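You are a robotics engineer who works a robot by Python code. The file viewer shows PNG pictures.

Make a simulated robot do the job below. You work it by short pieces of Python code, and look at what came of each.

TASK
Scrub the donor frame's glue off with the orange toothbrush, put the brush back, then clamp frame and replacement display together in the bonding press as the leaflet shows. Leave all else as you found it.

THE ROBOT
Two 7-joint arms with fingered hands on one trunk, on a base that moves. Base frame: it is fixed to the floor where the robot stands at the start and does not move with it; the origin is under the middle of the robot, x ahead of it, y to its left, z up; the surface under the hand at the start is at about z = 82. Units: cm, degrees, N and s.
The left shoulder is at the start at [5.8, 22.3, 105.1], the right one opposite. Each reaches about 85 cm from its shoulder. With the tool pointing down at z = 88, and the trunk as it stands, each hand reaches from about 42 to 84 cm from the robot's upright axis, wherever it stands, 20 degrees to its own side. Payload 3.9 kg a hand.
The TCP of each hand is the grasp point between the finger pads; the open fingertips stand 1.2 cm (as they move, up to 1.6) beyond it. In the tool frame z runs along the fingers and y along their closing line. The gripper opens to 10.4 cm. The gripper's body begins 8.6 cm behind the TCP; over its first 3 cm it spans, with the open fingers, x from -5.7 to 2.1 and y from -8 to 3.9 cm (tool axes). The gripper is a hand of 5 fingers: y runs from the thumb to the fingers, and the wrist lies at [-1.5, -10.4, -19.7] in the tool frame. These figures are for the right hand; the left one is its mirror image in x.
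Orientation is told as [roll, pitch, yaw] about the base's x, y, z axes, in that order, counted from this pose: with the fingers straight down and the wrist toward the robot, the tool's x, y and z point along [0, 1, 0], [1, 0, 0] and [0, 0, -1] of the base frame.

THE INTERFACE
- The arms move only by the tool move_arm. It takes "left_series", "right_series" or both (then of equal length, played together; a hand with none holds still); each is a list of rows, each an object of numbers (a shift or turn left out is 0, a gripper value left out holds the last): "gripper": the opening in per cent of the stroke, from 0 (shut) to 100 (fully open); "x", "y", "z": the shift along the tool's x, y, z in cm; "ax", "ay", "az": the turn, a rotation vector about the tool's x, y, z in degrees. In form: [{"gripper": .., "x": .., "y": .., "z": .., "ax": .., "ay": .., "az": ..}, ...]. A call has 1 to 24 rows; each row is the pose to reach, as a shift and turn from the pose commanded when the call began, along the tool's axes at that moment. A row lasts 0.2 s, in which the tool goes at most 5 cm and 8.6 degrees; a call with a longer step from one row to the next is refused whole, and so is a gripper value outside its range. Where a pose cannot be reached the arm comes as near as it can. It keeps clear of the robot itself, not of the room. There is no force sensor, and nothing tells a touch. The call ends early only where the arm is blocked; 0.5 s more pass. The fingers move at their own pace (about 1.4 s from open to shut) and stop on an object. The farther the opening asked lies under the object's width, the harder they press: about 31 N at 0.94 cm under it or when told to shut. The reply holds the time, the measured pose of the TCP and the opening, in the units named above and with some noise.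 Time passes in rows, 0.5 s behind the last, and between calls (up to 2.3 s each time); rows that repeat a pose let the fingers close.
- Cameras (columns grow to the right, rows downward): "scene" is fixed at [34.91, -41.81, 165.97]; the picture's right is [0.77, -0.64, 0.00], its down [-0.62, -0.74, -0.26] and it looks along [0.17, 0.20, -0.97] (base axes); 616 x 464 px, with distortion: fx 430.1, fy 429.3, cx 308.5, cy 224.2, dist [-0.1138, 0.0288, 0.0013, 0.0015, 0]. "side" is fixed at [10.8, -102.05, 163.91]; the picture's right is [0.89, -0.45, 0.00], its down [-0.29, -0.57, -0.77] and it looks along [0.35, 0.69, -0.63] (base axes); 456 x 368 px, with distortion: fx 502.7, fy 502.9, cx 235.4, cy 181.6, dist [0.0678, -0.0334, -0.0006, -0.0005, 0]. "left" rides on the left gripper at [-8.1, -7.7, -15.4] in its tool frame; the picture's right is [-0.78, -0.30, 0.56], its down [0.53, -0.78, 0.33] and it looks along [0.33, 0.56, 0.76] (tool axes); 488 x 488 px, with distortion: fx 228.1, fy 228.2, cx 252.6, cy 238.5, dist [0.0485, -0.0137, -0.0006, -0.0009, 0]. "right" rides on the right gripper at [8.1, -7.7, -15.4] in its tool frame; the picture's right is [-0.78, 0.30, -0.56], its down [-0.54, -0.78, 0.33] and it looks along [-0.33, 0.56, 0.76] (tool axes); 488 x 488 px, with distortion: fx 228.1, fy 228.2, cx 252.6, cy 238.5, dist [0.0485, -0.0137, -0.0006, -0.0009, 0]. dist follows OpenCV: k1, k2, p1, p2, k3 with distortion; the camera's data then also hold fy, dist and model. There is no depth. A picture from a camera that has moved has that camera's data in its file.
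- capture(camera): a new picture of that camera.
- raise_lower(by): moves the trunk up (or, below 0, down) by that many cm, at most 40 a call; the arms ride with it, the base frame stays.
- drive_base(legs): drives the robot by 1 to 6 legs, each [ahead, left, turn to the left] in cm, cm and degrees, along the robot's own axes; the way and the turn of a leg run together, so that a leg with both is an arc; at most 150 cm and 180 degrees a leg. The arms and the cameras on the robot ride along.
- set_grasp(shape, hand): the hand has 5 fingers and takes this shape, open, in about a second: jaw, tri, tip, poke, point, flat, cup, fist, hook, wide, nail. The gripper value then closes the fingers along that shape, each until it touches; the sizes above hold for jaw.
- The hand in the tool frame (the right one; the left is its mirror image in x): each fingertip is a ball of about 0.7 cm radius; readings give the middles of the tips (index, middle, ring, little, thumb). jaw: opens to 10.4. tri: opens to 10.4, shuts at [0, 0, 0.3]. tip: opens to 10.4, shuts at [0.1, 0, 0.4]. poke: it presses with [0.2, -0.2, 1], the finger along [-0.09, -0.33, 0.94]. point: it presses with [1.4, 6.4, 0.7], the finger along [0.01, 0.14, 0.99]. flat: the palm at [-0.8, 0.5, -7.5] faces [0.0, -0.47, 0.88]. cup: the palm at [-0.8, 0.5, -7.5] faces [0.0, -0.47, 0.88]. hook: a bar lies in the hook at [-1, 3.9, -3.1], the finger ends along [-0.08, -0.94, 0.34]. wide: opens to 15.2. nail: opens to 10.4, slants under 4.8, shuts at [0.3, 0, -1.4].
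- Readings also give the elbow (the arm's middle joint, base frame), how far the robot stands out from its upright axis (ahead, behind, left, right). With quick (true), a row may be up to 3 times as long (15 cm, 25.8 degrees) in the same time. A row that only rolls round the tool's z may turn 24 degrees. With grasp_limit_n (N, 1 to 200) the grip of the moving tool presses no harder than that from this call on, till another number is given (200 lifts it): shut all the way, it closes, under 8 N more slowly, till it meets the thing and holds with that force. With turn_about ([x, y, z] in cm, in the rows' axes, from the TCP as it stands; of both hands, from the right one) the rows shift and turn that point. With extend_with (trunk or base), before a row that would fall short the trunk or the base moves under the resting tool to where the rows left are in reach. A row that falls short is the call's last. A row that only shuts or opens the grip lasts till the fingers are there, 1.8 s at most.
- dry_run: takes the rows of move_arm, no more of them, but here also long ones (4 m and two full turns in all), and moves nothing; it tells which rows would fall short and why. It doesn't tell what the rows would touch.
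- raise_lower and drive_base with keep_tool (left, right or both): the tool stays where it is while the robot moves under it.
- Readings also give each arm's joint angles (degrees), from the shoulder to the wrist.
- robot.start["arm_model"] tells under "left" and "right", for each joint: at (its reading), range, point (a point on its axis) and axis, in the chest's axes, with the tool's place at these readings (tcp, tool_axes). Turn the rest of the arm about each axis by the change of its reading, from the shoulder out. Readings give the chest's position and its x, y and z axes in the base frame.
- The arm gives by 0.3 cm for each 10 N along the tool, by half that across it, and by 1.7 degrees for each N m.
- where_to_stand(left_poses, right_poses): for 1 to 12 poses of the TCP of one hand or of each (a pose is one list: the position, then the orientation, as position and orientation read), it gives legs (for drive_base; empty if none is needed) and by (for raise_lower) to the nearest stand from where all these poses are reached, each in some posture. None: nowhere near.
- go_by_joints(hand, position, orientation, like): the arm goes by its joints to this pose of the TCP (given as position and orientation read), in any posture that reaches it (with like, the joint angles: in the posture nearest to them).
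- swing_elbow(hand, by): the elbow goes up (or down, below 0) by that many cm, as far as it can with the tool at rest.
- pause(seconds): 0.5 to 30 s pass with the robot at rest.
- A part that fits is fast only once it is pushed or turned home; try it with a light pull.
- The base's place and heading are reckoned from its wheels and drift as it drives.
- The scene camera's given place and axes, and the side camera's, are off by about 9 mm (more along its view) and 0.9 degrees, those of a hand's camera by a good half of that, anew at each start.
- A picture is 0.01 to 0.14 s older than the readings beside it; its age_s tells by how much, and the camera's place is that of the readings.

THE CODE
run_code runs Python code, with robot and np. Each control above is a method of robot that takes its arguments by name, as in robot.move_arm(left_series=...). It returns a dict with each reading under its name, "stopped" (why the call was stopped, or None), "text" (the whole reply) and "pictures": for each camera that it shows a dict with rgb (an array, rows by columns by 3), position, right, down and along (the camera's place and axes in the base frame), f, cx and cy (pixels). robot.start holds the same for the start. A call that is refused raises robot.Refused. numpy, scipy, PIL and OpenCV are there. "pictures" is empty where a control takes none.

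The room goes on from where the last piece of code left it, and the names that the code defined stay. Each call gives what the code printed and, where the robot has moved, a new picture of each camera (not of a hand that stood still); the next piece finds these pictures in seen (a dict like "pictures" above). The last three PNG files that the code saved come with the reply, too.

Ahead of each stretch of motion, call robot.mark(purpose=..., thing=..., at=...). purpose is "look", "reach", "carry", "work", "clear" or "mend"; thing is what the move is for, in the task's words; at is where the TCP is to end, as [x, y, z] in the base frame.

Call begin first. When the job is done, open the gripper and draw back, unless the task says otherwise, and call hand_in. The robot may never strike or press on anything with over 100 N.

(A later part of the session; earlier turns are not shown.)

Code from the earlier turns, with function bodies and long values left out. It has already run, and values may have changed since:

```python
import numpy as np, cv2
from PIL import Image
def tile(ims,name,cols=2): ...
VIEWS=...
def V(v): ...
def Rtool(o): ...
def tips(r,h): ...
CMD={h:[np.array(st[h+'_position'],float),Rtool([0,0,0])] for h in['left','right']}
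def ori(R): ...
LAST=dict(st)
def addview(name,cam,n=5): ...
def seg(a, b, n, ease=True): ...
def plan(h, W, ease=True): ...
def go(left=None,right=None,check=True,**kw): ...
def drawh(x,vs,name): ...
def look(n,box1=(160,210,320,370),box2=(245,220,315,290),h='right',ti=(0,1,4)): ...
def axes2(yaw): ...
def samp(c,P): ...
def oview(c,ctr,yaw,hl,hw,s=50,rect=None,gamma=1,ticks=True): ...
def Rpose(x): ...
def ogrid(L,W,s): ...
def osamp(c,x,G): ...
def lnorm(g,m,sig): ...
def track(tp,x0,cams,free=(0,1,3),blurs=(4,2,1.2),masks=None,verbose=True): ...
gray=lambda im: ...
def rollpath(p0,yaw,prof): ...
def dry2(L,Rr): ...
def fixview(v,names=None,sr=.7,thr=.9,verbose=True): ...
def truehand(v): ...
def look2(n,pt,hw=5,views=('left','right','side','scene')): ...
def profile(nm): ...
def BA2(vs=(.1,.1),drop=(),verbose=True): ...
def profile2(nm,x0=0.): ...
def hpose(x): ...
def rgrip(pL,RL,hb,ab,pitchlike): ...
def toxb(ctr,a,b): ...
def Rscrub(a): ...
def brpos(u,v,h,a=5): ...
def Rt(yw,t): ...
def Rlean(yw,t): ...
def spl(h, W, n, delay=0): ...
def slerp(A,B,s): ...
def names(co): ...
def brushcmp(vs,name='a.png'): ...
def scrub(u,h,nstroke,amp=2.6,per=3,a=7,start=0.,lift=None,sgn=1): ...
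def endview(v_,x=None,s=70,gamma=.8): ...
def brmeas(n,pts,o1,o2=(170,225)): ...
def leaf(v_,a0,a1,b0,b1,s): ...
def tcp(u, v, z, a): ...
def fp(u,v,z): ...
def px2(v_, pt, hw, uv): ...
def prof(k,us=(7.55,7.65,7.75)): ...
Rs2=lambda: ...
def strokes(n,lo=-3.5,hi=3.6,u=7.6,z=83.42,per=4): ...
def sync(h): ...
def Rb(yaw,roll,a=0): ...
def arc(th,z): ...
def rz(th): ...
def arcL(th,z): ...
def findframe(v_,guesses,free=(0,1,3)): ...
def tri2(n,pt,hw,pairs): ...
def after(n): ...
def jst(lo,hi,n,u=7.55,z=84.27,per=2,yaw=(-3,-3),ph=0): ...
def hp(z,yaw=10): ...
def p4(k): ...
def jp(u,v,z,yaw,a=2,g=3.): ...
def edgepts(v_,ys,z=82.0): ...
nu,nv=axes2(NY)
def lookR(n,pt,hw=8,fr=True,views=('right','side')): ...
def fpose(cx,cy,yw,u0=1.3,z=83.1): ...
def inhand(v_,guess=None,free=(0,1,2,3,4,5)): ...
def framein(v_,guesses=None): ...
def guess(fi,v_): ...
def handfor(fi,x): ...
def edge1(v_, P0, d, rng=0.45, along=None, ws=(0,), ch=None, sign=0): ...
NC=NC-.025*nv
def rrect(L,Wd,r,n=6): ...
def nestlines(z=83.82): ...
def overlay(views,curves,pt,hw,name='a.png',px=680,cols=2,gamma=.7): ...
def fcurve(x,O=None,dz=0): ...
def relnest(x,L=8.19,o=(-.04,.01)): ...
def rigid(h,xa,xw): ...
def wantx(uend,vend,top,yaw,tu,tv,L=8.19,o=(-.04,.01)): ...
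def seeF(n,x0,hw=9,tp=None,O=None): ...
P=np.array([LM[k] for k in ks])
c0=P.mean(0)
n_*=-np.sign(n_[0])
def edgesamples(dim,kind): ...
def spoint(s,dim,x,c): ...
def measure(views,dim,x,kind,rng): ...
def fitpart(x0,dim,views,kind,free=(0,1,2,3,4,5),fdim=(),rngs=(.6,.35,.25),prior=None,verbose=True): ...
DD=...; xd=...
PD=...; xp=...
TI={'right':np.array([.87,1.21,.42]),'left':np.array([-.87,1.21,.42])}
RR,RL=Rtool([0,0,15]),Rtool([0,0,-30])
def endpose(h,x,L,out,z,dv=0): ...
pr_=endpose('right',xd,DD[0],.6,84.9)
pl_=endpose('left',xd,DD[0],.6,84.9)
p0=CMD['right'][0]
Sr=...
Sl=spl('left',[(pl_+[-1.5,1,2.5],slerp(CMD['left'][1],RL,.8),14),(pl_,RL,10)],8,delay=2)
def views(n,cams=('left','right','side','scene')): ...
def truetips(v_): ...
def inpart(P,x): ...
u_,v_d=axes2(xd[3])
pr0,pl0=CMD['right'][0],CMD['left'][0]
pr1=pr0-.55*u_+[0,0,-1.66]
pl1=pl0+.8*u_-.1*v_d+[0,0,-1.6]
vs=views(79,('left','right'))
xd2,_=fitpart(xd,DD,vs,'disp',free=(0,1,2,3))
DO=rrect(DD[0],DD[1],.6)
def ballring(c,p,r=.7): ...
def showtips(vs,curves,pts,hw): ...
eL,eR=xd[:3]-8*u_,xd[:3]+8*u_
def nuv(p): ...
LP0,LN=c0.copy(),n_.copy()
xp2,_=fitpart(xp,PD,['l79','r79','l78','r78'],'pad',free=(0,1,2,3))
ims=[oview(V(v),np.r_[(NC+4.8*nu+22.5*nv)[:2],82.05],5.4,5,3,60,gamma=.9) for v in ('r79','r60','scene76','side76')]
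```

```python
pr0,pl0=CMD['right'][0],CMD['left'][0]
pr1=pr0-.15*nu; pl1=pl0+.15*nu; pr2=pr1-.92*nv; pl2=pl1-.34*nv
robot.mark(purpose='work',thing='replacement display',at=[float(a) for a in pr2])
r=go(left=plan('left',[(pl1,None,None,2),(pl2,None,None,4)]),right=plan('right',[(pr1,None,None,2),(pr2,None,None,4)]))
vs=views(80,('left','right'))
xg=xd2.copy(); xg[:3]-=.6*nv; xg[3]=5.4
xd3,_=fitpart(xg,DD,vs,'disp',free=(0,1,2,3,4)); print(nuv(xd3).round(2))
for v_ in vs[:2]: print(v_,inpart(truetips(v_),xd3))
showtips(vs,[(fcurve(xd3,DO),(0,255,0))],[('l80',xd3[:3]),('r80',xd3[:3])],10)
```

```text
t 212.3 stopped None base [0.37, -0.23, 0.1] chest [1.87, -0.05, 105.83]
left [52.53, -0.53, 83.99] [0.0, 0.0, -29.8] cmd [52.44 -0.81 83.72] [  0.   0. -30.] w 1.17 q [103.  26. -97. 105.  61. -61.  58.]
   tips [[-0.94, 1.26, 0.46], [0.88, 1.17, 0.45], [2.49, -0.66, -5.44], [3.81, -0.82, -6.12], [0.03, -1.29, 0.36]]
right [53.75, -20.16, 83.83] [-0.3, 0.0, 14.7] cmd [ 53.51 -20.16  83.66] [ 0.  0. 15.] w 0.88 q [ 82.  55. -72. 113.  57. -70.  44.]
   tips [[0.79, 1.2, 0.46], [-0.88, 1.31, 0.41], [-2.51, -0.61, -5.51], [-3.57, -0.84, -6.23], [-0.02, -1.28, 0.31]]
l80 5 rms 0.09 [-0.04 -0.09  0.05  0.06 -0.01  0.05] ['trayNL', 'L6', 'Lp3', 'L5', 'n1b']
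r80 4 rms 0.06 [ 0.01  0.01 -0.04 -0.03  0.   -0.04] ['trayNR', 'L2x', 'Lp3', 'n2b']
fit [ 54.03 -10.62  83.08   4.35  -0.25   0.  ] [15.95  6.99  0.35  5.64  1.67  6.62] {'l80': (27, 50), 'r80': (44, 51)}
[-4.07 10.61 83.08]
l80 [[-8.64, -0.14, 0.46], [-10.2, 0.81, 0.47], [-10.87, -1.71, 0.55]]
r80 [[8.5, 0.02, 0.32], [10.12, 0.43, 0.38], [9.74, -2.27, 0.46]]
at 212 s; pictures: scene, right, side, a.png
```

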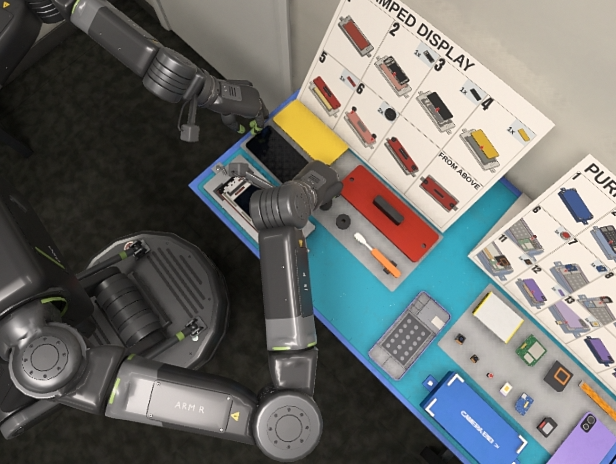

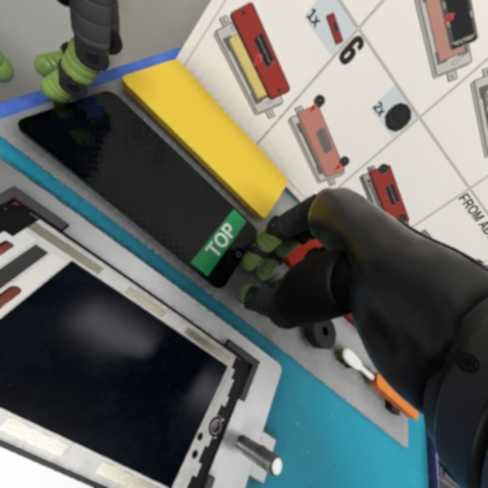

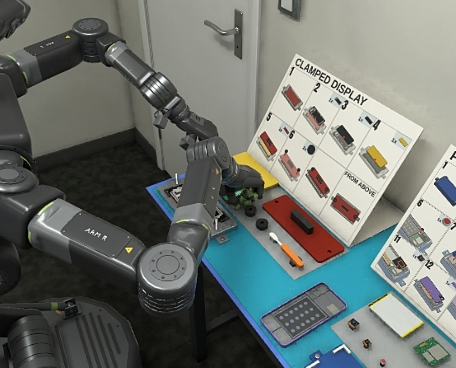

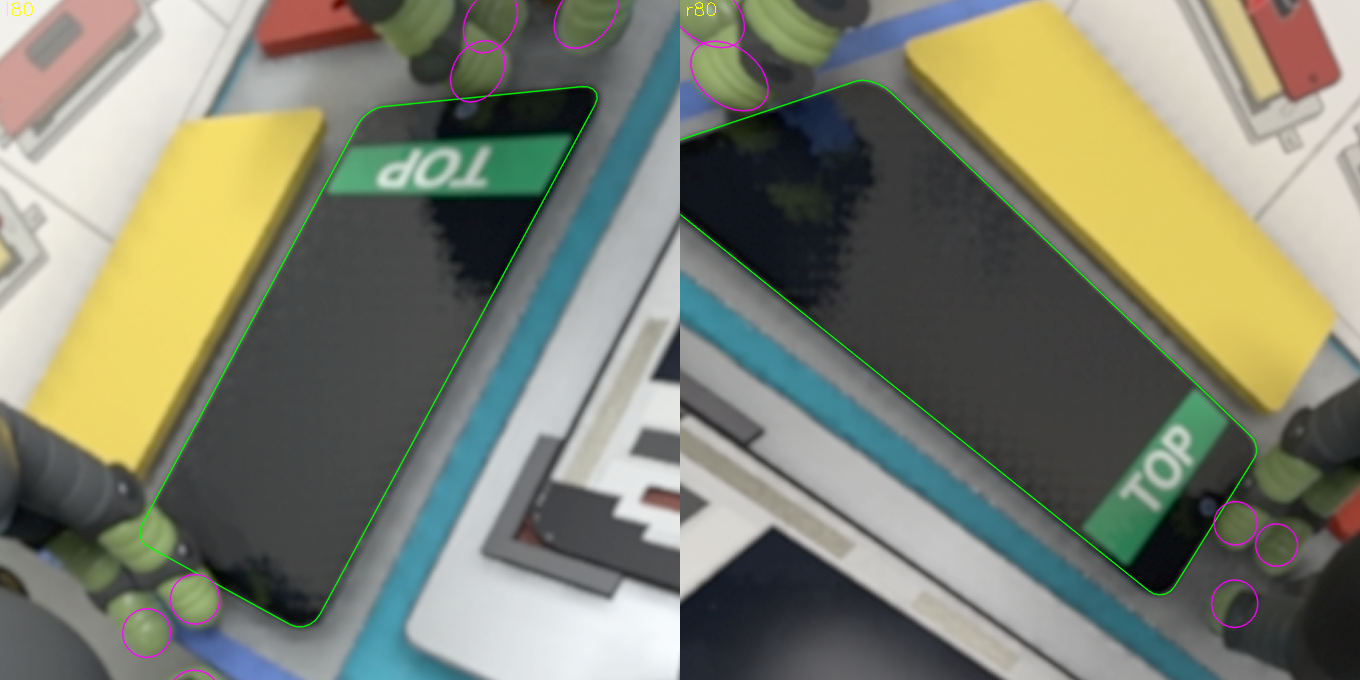

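```python
pr0,pl0=CMD['right'][0],CMD['left'][0]
pr2=pr0-.04*nv; pl2=pl0-.30*nv
robot.mark(purpose='work',thing='replacement display',at=[float(a) for a in pl2])
r=go(left=plan('left',[(pl2,None,None,3)]),right=plan('right',[(pr2,None,None,3)]))
vs=views(81,('left','right'))
xg=xd3.copy(); xg[:3]-=.15*nv; xg[3]=5.2
xd3,_=fitpart(xg,DD,vs,'disp',free=(0,1,2,3,4)); print(nuv(xd3).round(2))
for v_ in vs[:2]: print(v_,inpart(truetips(v_),xd3))
```

```text
t 213.2 stopped None base [0.37, -0.23, 0.1] chest [1.88, -0.07, 105.83]
left [52.28, -0.58, 84.1] [0.1, 0.0, -29.8] cmd [52.14 -0.84 83.72] [  0.   0. -30.] w 1.16 q [103.  27. -97. 106.  60. -62.  59.]
   tips [[-0.94, 1.26, 0.46], [0.88, 1.17, 0.45], [2.49, -0.66, -5.44], [3.81, -0.82, -6.12], [0.03, -1.29, 0.36]]
right [53.73, -20.2, 83.81] [-0.5, 0.0, 14.6] cmd [ 53.47 -20.16  83.66] [ 0.  0. 15.] w 0.96 q [ 82.  55. -72. 113.  57. -70.  44.]
   tips [[0.79, 1.2, 0.46], [-0.88, 1.31, 0.41], [-2.51, -0.61, -5.51], [-3.57, -0.84, -6.23], [-0.02, -1.28, 0.31]]
l81 5 rms 0.16 [ 0.07 -0.1   0.09  0.15  0.01  0.09] ['trayNL', 'L6', 'Lp3', 'L5', 'n1b']
r81 4 rms 0.07 [ 0.01 -0.02 -0.04  0.01  0.   -0.07] ['trayNR', 'L2x', 'Lp3', 'n2b']
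fit [ 53.9  -10.67  83.09   5.01  -0.29   0.  ] [15.95  6.99  0.35  5.64  1.67  6.62] {'l81': (28, 50), 'r81': (47, 53)}
[-4.03 10.48 83.09]
l81 [[-8.63, -0.21, 0.46], [-10.17, 0.75, 0.48], [-10.87, -1.76, 0.56]]
r81 [[8.48, 0.05, 0.29], [10.11, 0.43, 0.36], [9.69, -2.27, 0.44]]
at 213 s; pictures: scene, left, side
```

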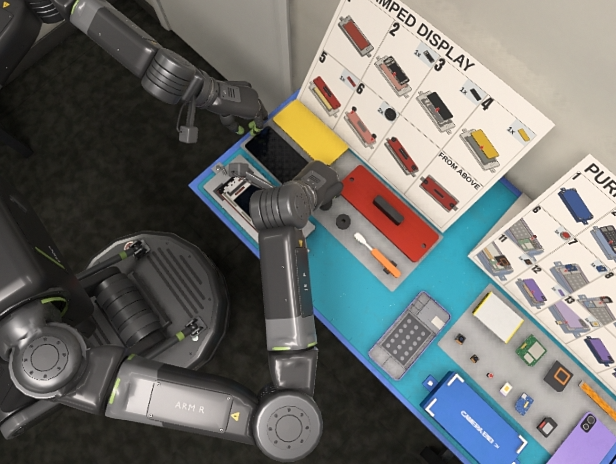

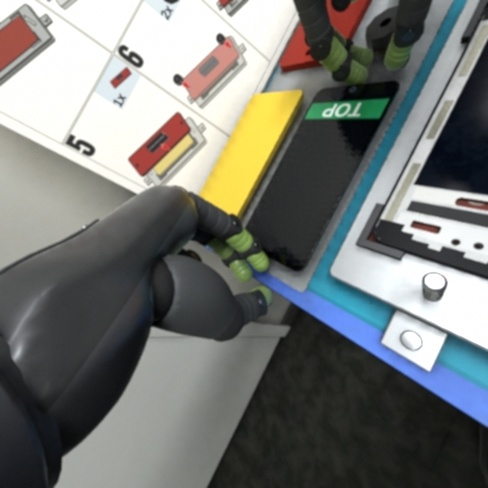

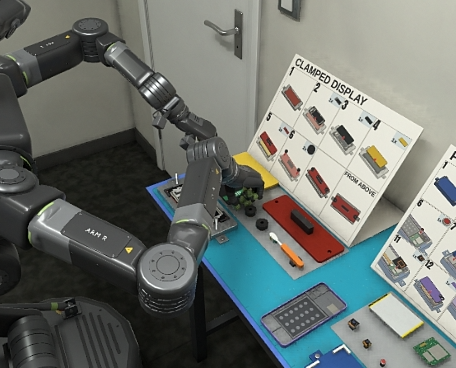

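```python
def npos(u,v,z): return np.r_[(NC+u*nu+v*nv)[:2],z]
pr0,pl0=CMD['right'][0],CMD['left'][0]
Rn=Rtool([0,0,5.4]); ph=npos(-4.03,10.39,84.95)
robot.mark(purpose='reach',thing='replacement display',at=[float(a) for a in ph])
Sr=seg((pr0,RR,10),(pr0+.55*nu+.15*nv+[0,0,.1],RR,10),2,True); Sl=seg((pl0,RL,10),(pl0-.7*nu+[0,0,.3],RL,10),2,True)
sv={h:[CMD[h][0].copy(),CMD[h][1].copy()] for h in CMD}
CMD['right'][0]=Sr[-1][0]; CMD['left'][0]=Sl[-1][0]
Sr+=spl('right',[(pr0+.5*nu+[0,0,2.6],None,14),((pr0+ph)/2+[0,0,2.6],slerp(RR,Rn,.6),50),(ph+[0,0,.9],Rn,67),(ph,Rn,67)],11)
Sl+=spl('left',[(pl0-1.5*nu+[0,0,2.2],None,None),([50,3,89.5],[0,0,-45],None)],7)
CMD.update(sv)
r=go(left=Sl,right=Sr)
vs=views(82)
xd4,_=fitpart(xd3,DD,vs[:2],'disp',free=(0,1,2,3,4)); print(nuv(xd4).round(2))
xp2,_=fitpart(xp,PD,vs[:2],'pad',free=(0,1,3)); print(nuv(xp2).round(2))
print([nuv(p).round(2).tolist() for p in truetips('r82')],[nuv(p).round(2).tolist() for p in tips(LAST,'right')[[0,1,4]]])
showtips(vs,[(fcurve(xd4,DO),(0,255,0))],[('l82',xd4[:3]),('r82',xd4[:3])],8)
```

```text
t 217.1 stopped None base [0.37, -0.23, 0.1] chest [1.96, 0.08, 105.71]
left [50.21, 3.12, 89.68] [0.0, 0.1, -44.9] cmd [50.   3.  89.5] [  0.   0. -45.] w 1.16 q [109.  36. -93. 110.  78. -58.  34.]
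   tips [[-0.94, 1.26, 0.46], [0.88, 1.17, 0.45], [2.49, -0.66, -5.44], [3.81, -0.82, -6.12], [0.03, -1.29, 0.36]]
right [53.95, -10.66, 85.09] [0.0, 0.2, 5.4] cmd [ 53.81 -10.68  84.95] [0.  0.  5.4] w 7.19 q [ 86.  37. -74. 111.  50. -85.  64.]
   tips [[0.92, 4.1, 0.38], [-0.91, 4.22, 0.39], [-2.51, -0.61, -5.51], [-3.57, -0.84, -6.23], [-0.02, -4.32, 0.34]]
l82 7 rms 0.28 [0.09 0.06 0.07 0.05 0.06 0.07] ['trayNL', 'L6', 'L2x', 'Lp6', 'Lp7', 'n1b', 'n2b']
r82 4 rms 0.13 [-0.07 -0.03  0.04 -0.1   0.05  0.01] ['trayNL', 'L6', 'L2x', 'n1b']
fit [ 53.97 -10.58  83.15   4.7   -0.49   0.  ] [15.95  6.99  0.35  5.64  1.67  6.62] {'l82': (21, 29), 'r82': (21, 23)}
[-4.12 10.56 83.15]
fit [62.36 -9.69 83.38  4.71  0.    0.  ] [16.31  7.33  0.53] {'l82': (13, 21), 'r82': (10, 25)}
[-4.22 19.   83.38]
[[-5.04, 14.67, 84.64], [-3.21, 14.8, 84.63], [-4.09, 6.26, 84.7]] [[-4.96, 14.63, 84.7], [-3.13, 14.75, 84.69], [-4.02, 6.21, 84.77]]
at 217 s; pictures: scene, right, left, side, a.png
```

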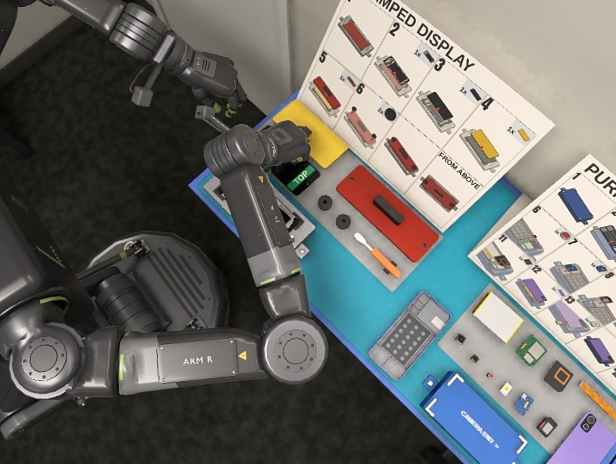

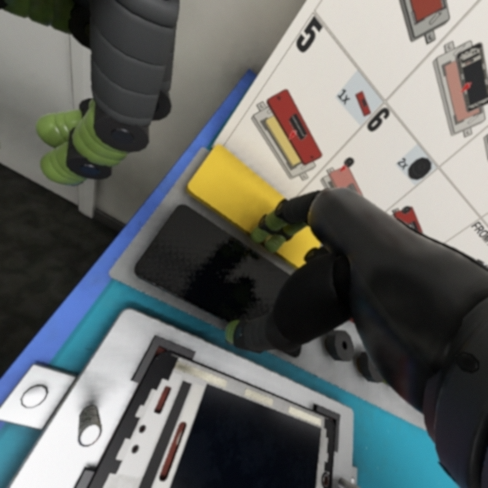

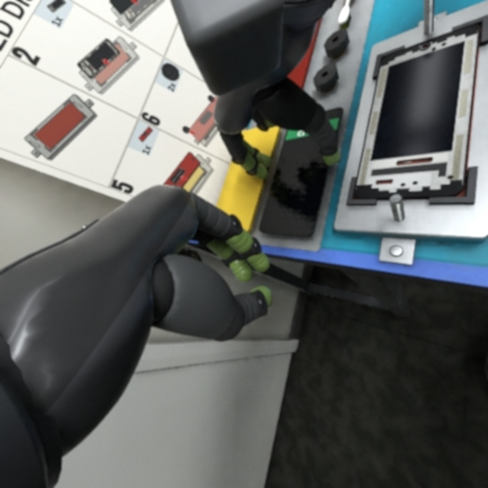

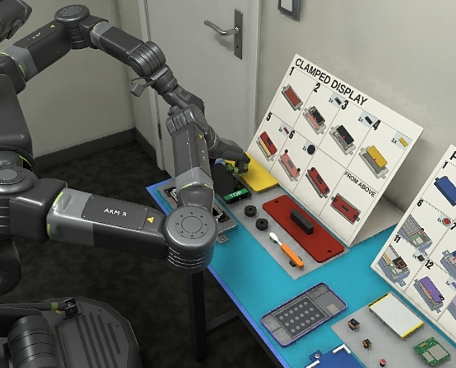

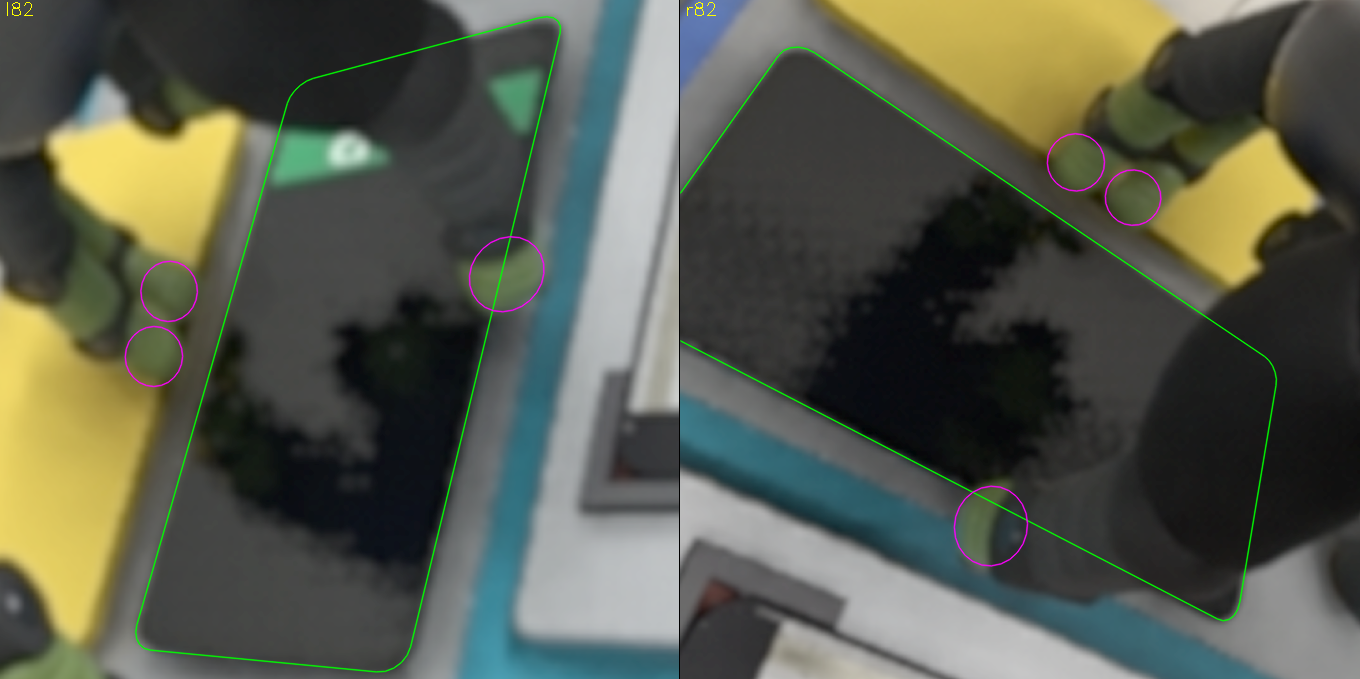

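```python
p0=CMD['right'][0]; p1=p0-.08*nv+.05*nu+[0,0,-.25]; p2=p1.copy(); p2[2]=83.56
robot.mark(purpose='reach',thing='replacement display',at=[float(a) for a in p2])
r=go(right=plan('right',[(p1,None,70,2),(p2,None,70,5)]))
vs=views(83,('left','right','side'))
xd5,_=fitpart(xd4,DD,vs[:2],'disp',free=(0,1,2,3,4)); print(nuv(xd5).round(2))
xp3,_=fitpart(xp2,PD,vs[:2],'pad',free=(0,1,2,3,4)); print(nuv(xp3).round(2))
print([nuv(p).round(2).tolist() for p in truetips('r83')],inpart(truetips('r83'),xd5))
showtips(vs,[(fcurve(xd5,DO),(0,255,0))],[('l83',xd4[:3]+2*nv),('r83',xd4[:3]+2*nv),('side83',xd4[:3]+4*nv)],10)
```

```text
t 219.0 stopped None base [0.37, -0.23, 0.1] chest [1.97, 0.09, 105.71]
right [53.76, -10.59, 83.42] [0.1, 0.2, 5.4] cmd [ 53.73 -10.74  83.56] [0.  0.  5.4] w 7.39 q [ 85.  38. -75. 112.  48. -84.  65.]
   tips [[0.87, 4.34, 0.36], [-0.88, 4.31, 0.4], [-2.51, -0.61, -5.51], [-3.57, -0.84, -6.23], [-0.02, -4.32, 0.34]]
l83 8 rms 0.35 [ 0.07 -0.02  0.02  0.15 -0.01  0.12] ['trayNL', 'L6', 'L2x', 'Lp3', 'Lp6', 'Lp7', 'n1b', 'brNL']
r83 5 rms 0.88 [-0.02 -0.05 -0.03  0.01  0.02  0.01] ['trayNL', 'L6', 'L2x', 'Lp3', 'n1b']
fit [ 53.93 -10.59  83.17   4.87  -0.87   0.  ] [15.95  6.99  0.35  5.64  1.67  6.62] {'l83': (14, 21), 'r83': (17, 22)}
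[-4.11 10.52 83.17]
fit [62.59 -9.59 82.48  5.73  0.06  0.  ] [16.31  7.33  0.53] {'l83': (10, 11), 'r83': (15, 16)}
[-4.29 19.23 82.48]
[[-5.05, 14.7, 83.07], [-3.3, 14.67, 83.02], [-4.16, 6.04, 83.12]] [[-0.98, 4.18, -0.04], [0.77, 4.17, -0.08], [-0.01, -4.47, -0.12]]
at 219 s; pictures: scene, right, side, a.png
```

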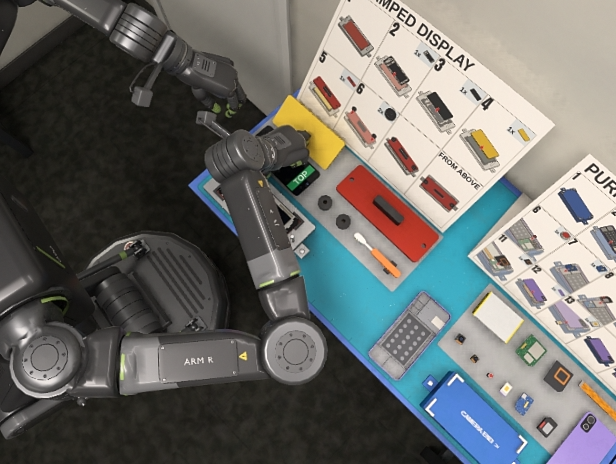

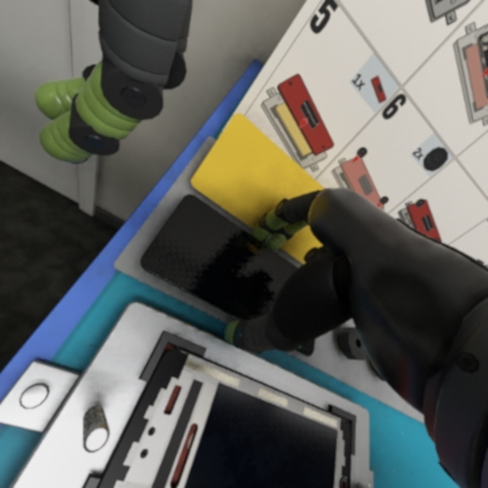

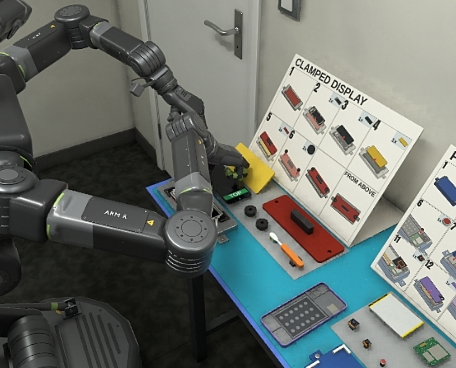

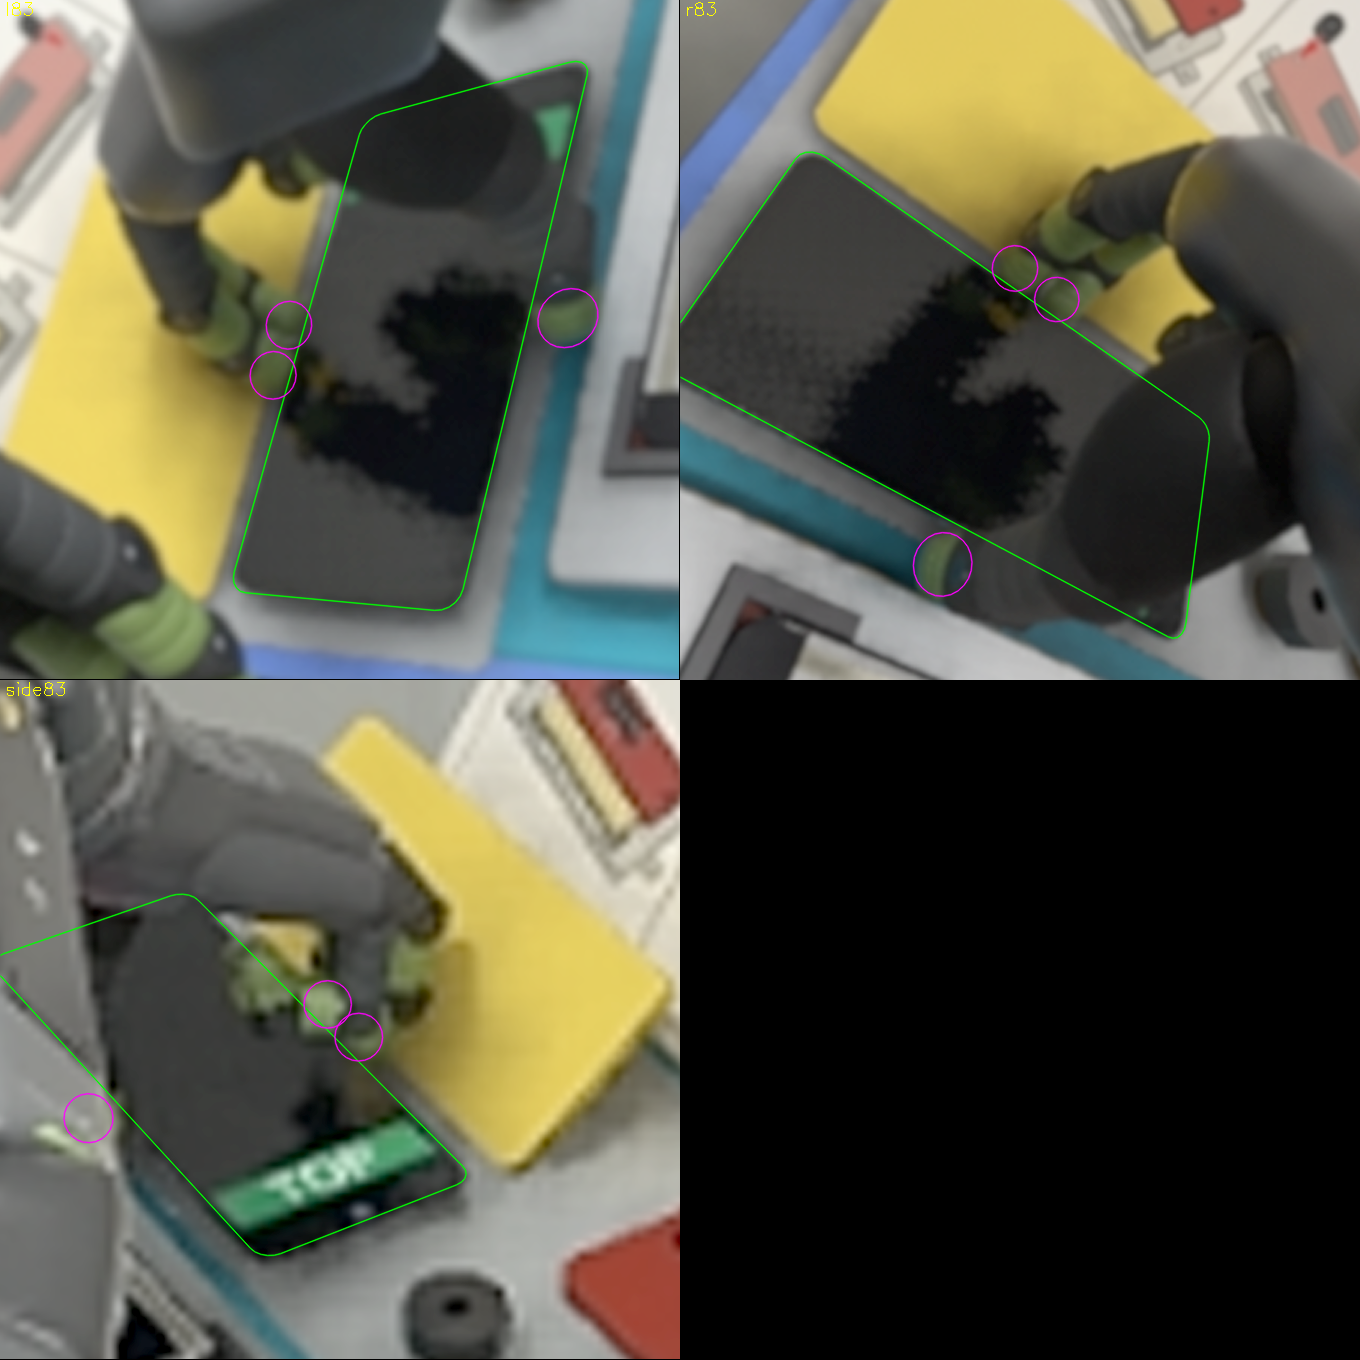

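```python
p0=CMD['right'][0]+.06*nv+[0,0,.05]
robot.mark(purpose='reach',thing='replacement display',at=[float(a) for a in p0])
r=go(right=plan('right',[(p0,None,50,1),(p0,None,50,3)]),grasp_limit_n=6)
vs=views(84,('left','right'))
xd5,_=fitpart(xd5,DD,vs[:2],'disp',free=(0,1,2,3,4,5)); print(nuv(xd5).round(2))
print([nuv(p).round(2).tolist() for p in truetips('r84')],inpart(truetips('r84'),xd5))
showtips(vs,[(fcurve(xd5,DO),(0,255,0))],[('l84',xd4[:3]+2*nv),('r84',xd4[:3]+2*nv)],10)
```

```text
t 220.6 stopped None base [0.37, -0.23, 0.1] chest [1.96, 0.08, 105.71]
right [53.84, -10.67, 83.41] [0.0, 0.2, 5.4] cmd [ 53.79 -10.73  83.61] [0.  0.  5.4] w 6.68 q [ 85.  38. -75. 111.  48. -84.  65.]
   tips [[0.97, 4.11, 0.41], [-0.85, 4.18, 0.39], [-2.45, -0.63, -6.32], [-3.64, -0.7, -6.96], [-0.01, -4.12, 0.33]]
l84 8 rms 0.31 [ 0.09 -0.    0.04  0.12  0.01  0.14] ['trayNL', 'L6', 'L2x', 'Lp3', 'Lp6', 'Lp7', 'n1b', 'brNL']
r84 5 rms 0.89 [-0.06 -0.01  0.03 -0.01  0.03  0.06] ['trayNL', 'L6', 'L2x', 'Lp3', 'n1b']
fit [ 53.98 -10.61  83.17   4.82  -0.86   0.01] [15.95  6.99  0.35  5.64  1.67  6.62] {'l84': (16, 22), 'r84': (17, 22)}
[-4.09 10.56 83.17]
[[-5.06, 14.54, 82.93], [-3.24, 14.61, 82.95], [-4.08, 6.31, 83.04]] [[-1.02, 3.97, -0.18], [0.8, 4.06, -0.16], [0.05, -4.25, -0.19]]
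at 221 s; pictures: scene, right, side, a.png
```

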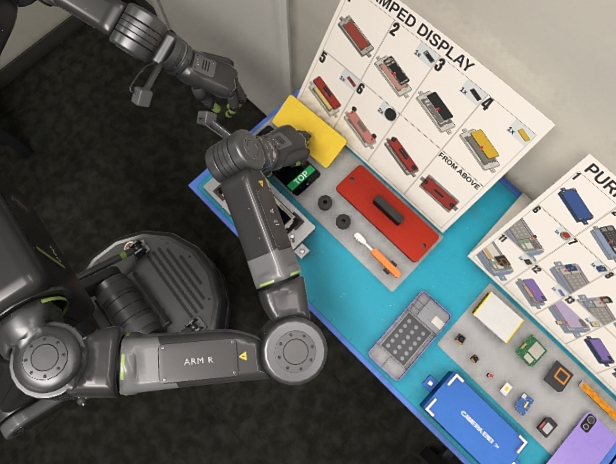

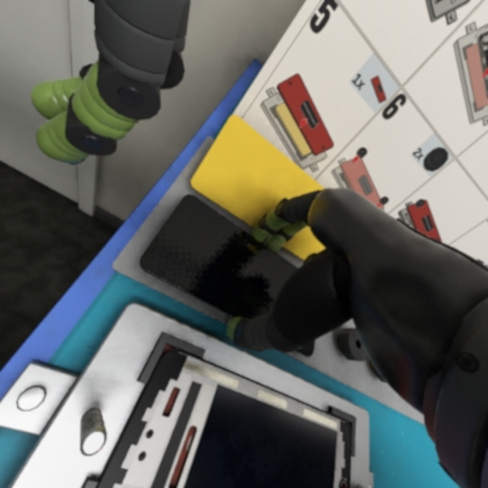

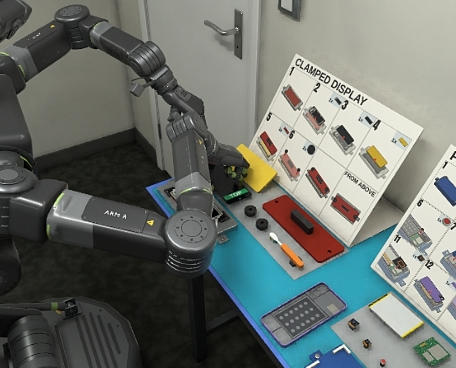

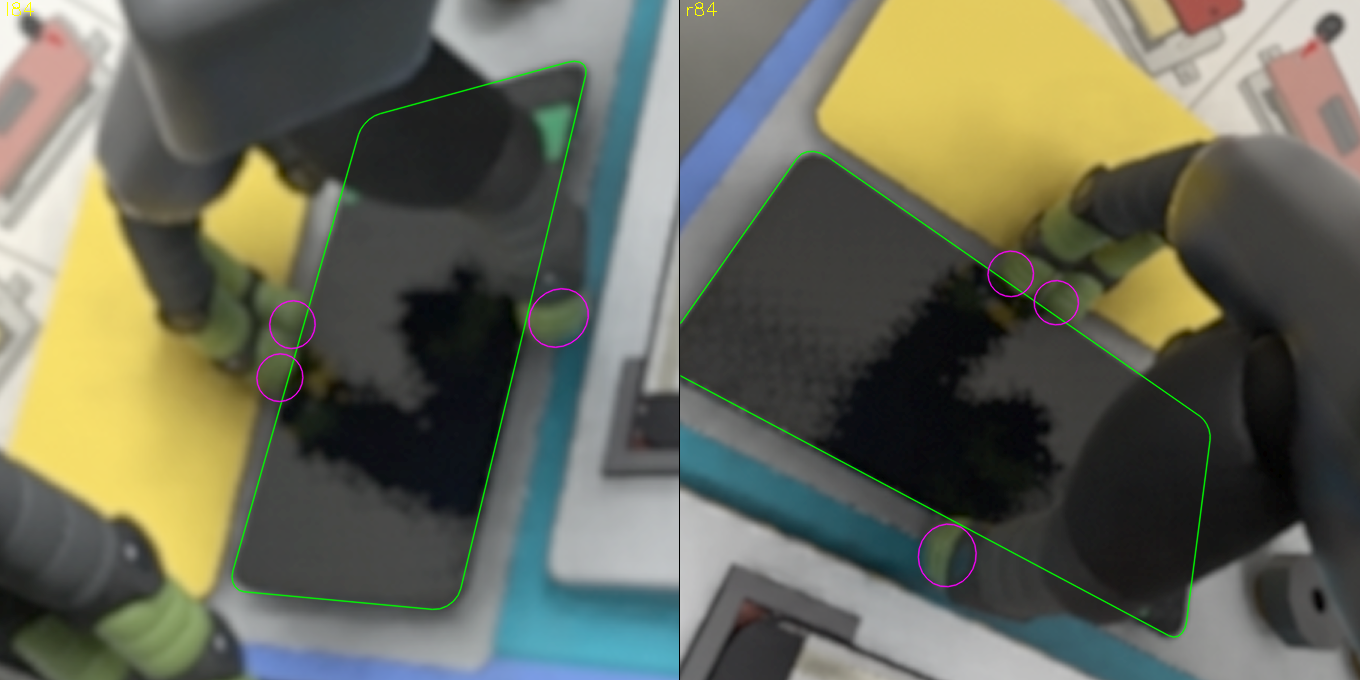

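```python
p0=CMD['right'][0]; p1=p0+[0,0,1.6]; p2=p0+[0,0,3.2]+2.0*nu-1.0*nv
robot.mark(purpose='carry',thing='replacement display',at=[float(a) for a in p2])
S=seg((p0,Rn,50),(p1,Rn,50),5,False); sv=CMD['right'][0].copy(); CMD['right'][0]=p1
S+=spl('right',[(p1+[0,0,.9]+.4*nu,None,None),(p2,None,None)],4); CMD['right'][0]=sv
r=go(right=S)
vs=views(85)
xg=xd5.copy(); xg[:3]+=p2-p0
xd6,_=fitpart(xg,DD,vs,'disp',free=(0,1,2,3,4,5)); print(nuv(xd6).round(2))
print(inpart(truetips('r85'),xd6))
xp3,_=fitpart(xp2,PD,vs,'pad',free=(0,1,2,3,4)); print(nuv(xp3).round(2))
PO=rrect(PD[0],PD[1],.5)
overlay(vs,[(fcurve(xd6,DO),(0,255,0)),(fcurve(xp3,PO),(255,0,0))],xd6[:3]+2*nv,12)
```

```text
t 222.8 stopped None base [0.37, -0.24, 0.1] chest [1.95, -0.13, 105.85]
right [53.0, -12.65, 86.83] [0.1, 0.2, 5.4] cmd [ 52.99 -12.82  86.81] [0.  0.  5.4] w 6.68 q [ 88.  41. -73. 114.  52. -86.  63.]
   tips [[0.97, 4.11, 0.41], [-0.85, 4.18, 0.39], [-2.53, -0.48, -6.56], [-3.73, -0.56, -7.03], [-0.01, -4.12, 0.33]]
l85 8 rms 0.43 [ 0.07 -0.02  0.01  0.15 -0.01  0.08] ['trayNL', 'L6', 'L2x', 'Lp3', 'Lp6', 'Lp7', 'n2b', 'brNL']
r85 7 rms 0.43 [ 0.01 -0.03  0.05 -0.06  0.05  0.07] ['trayNR', 'trayNL', 'L6', 'L2x', 'LF', 'Lp6', 'n2b']
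fit [ 53.2  -12.6   86.41   4.81   0.22  -0.  ] [15.95  6.99  0.35  5.64  1.67  6.62] {'l85': (20, 33), 'r85': (19, 25), 'side85': (35, 42), 'scene85': (38, 40)}
[-2.18  9.6  86.41]
[[-1.0, 3.96, -0.04], [0.82, 4.06, -0.03], [0.08, -4.25, 0.1]]
fit [62.41 -9.51 83.43  6.03 -1.45  0.  ] [16.31  7.33  0.53] {'l85': (14, 16), 'r85': (18, 33), 'side85': (25, 26), 'scene85': (30, 30)}
[-4.39 19.06 83.43]
at 223 s; pictures: scene, right, side, a.png
```

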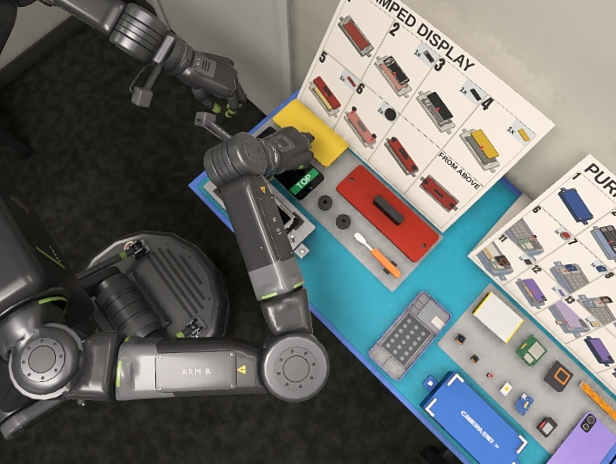

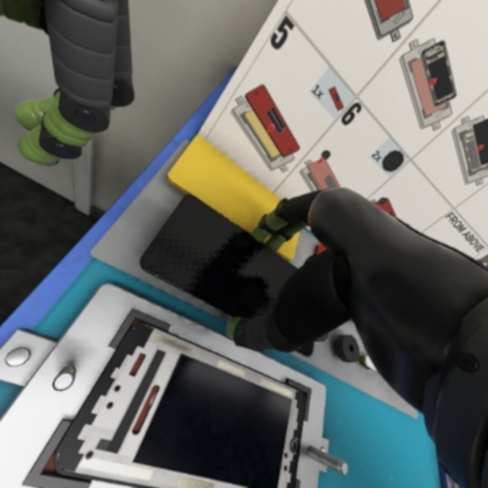

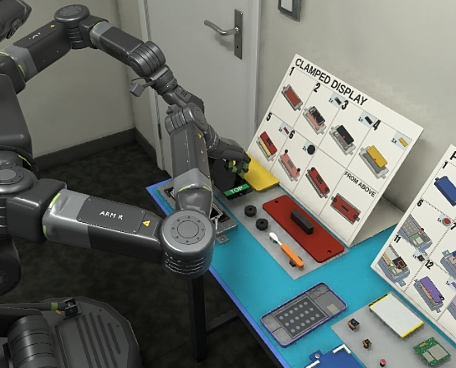

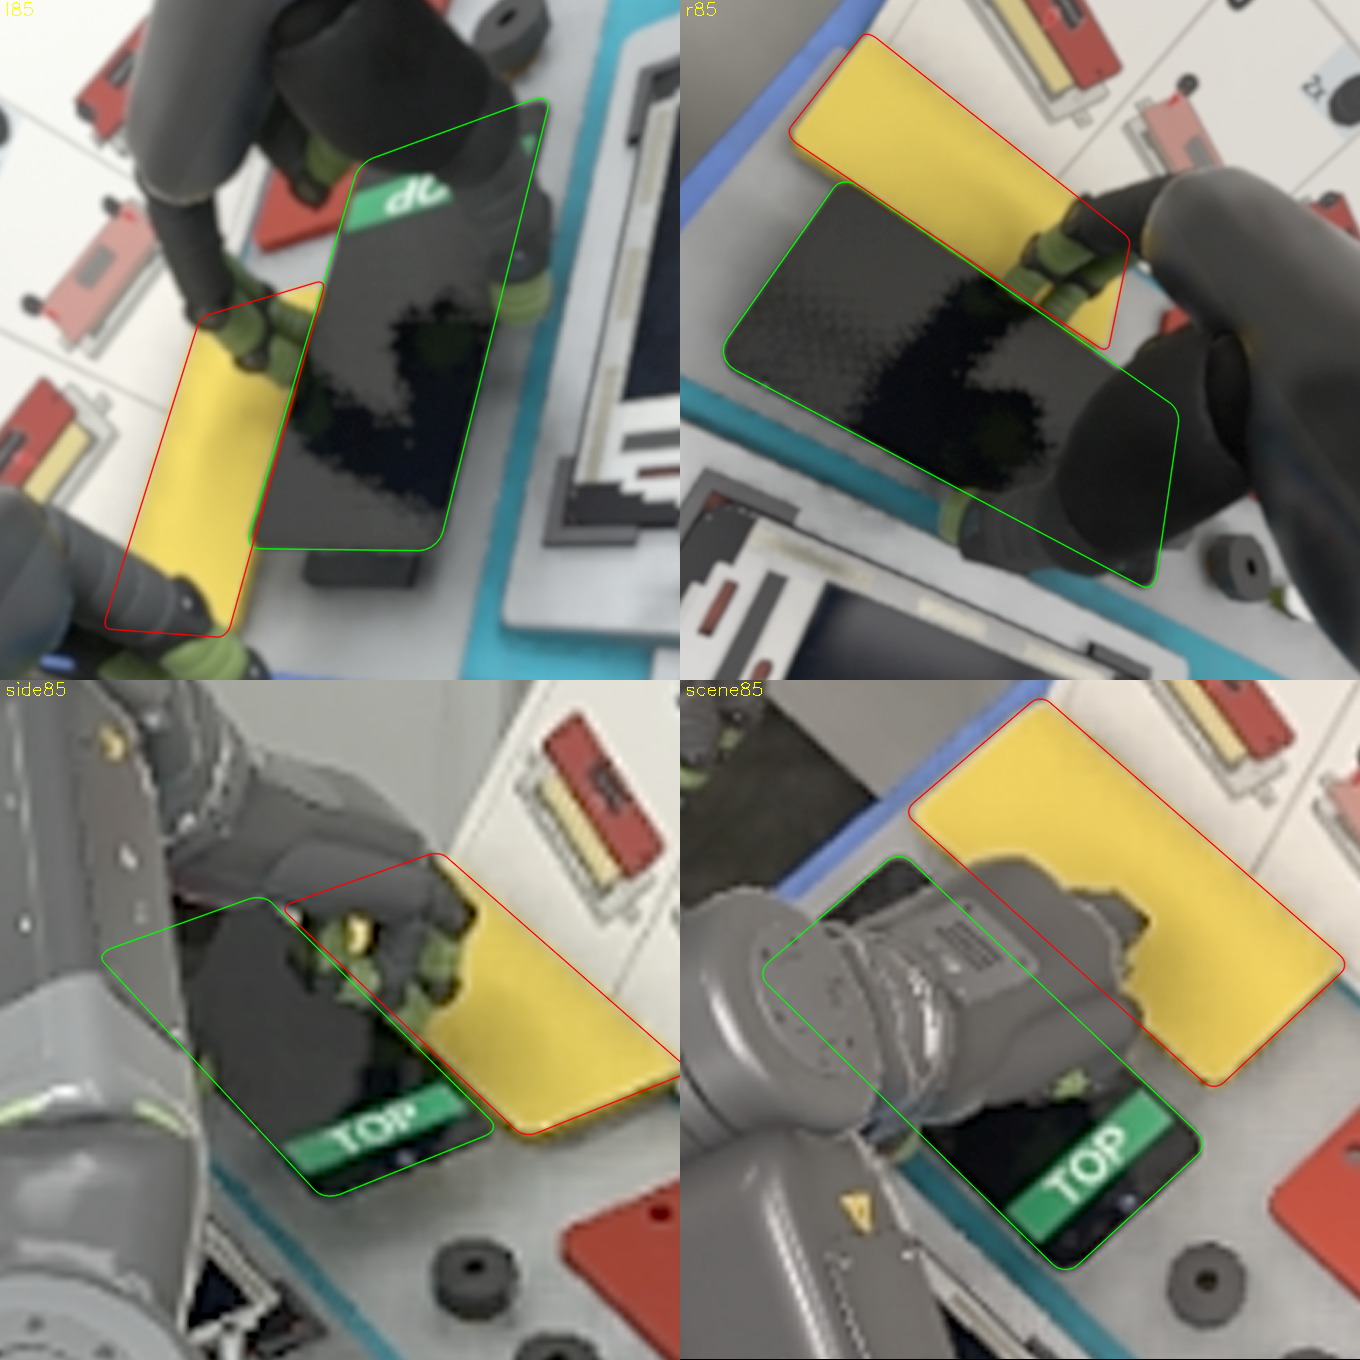

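```python
XFR=np.r_[npos(-.01,.02,83.88),5.5,0,0]
def tgt(z,du=0,dv=0,dy=0,tu=0,tv=0): return np.r_[npos(-.01+du,.02+dv,z),5.5+dy,tu,tv]
p0=CMD['right'][0]; pT,RT=rigid('right',xd6,tgt(85.15)); print(pT.round(2),ori(RT).round(1))
robot.mark(purpose='carry',thing='replacement display',at=[float(a) for a in pT])
r=go(right=spl('right',[(pT+6.0*nv-.3*nu+[0,0,2.0],slerp(Rn,RT,.5),None),(pT+1.2*nv+[0,0,1.3],RT,None),(pT,RT,None)],9))
vs=views(86)
xd7,_=fitpart(tgt(85.15),DD,vs,'disp',free=(0,1,2,3,4,5)); print(nuv(xd7).round(2))
print(inpart(truetips('r86'),xd7))
def relhand(v_,x): p_,R_=truehand(v_); return (x[:3]-p_)@R_,R_.T@Rpose(x)
di=relhand('r85',xd6); xgd=guess(di,'r86'); print('from hand',xgd.round(2),nuv(xgd).round(2))
overlay(vs,[(fcurve(xd7,DO),(0,255,0)),(fcurve(xgd,DO),(255,0,0)),(fcurve(XFR),(0,255,255))],NC+[0,0,1],11)
```

```text
[ 43.66 -15.88  85.55] [0.  0.2 6.1]
t 225.0 stopped None base [0.37, -0.23, 0.1] chest [1.91, -0.15, 105.86]
right [43.74, -15.94, 85.57] [0.1, 0.1, 5.9] cmd [ 43.66 -15.88  85.55] [0.  0.2 6.1] w 6.68 q [ 84.  53. -72. 135.  52. -89.  71.]
   tips [[0.97, 4.11, 0.41], [-0.85, 4.18, 0.39], [-2.53, -0.48, -6.56], [-3.73, -0.56, -7.03], [0.01, -4.08, 0.33]]
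l86 8 rms 0.39 [ 0.03  0.01  0.03  0.1  -0.07  0.09] ['trayNL', 'L6', 'L2x', 'Lp2', 'Lp3', 'Lp6', 'Lp7', 'brNL']
r86 8 rms 0.14 [ 0.03  0.04 -0.08 -0.05  0.06  0.02] ['trayNL', 'L6', 'L2x', 'LF', 'Lp1', 'Lp2', 'Lp3', 'brNL']
fit [ 43.84 -15.89  85.19   4.99   0.38  -0.07] [15.95  6.99  0.35  5.64  1.67  6.62] {'l86': (26, 40), 'r86': (10, 18), 'side86': (32, 35), 'scene86': (23, 28)}
[ 0.22 -0.03 85.19]
[[-1.0, 3.93, -0.01], [0.81, 4.03, 0.0], [0.1, -4.24, 0.14]]
from hand [ 43.81 -15.91  85.23   5.28   0.32   0.03] [ 0.23 -0.05 85.23]
at 225 s; pictures: scene, right, side, a.png
```

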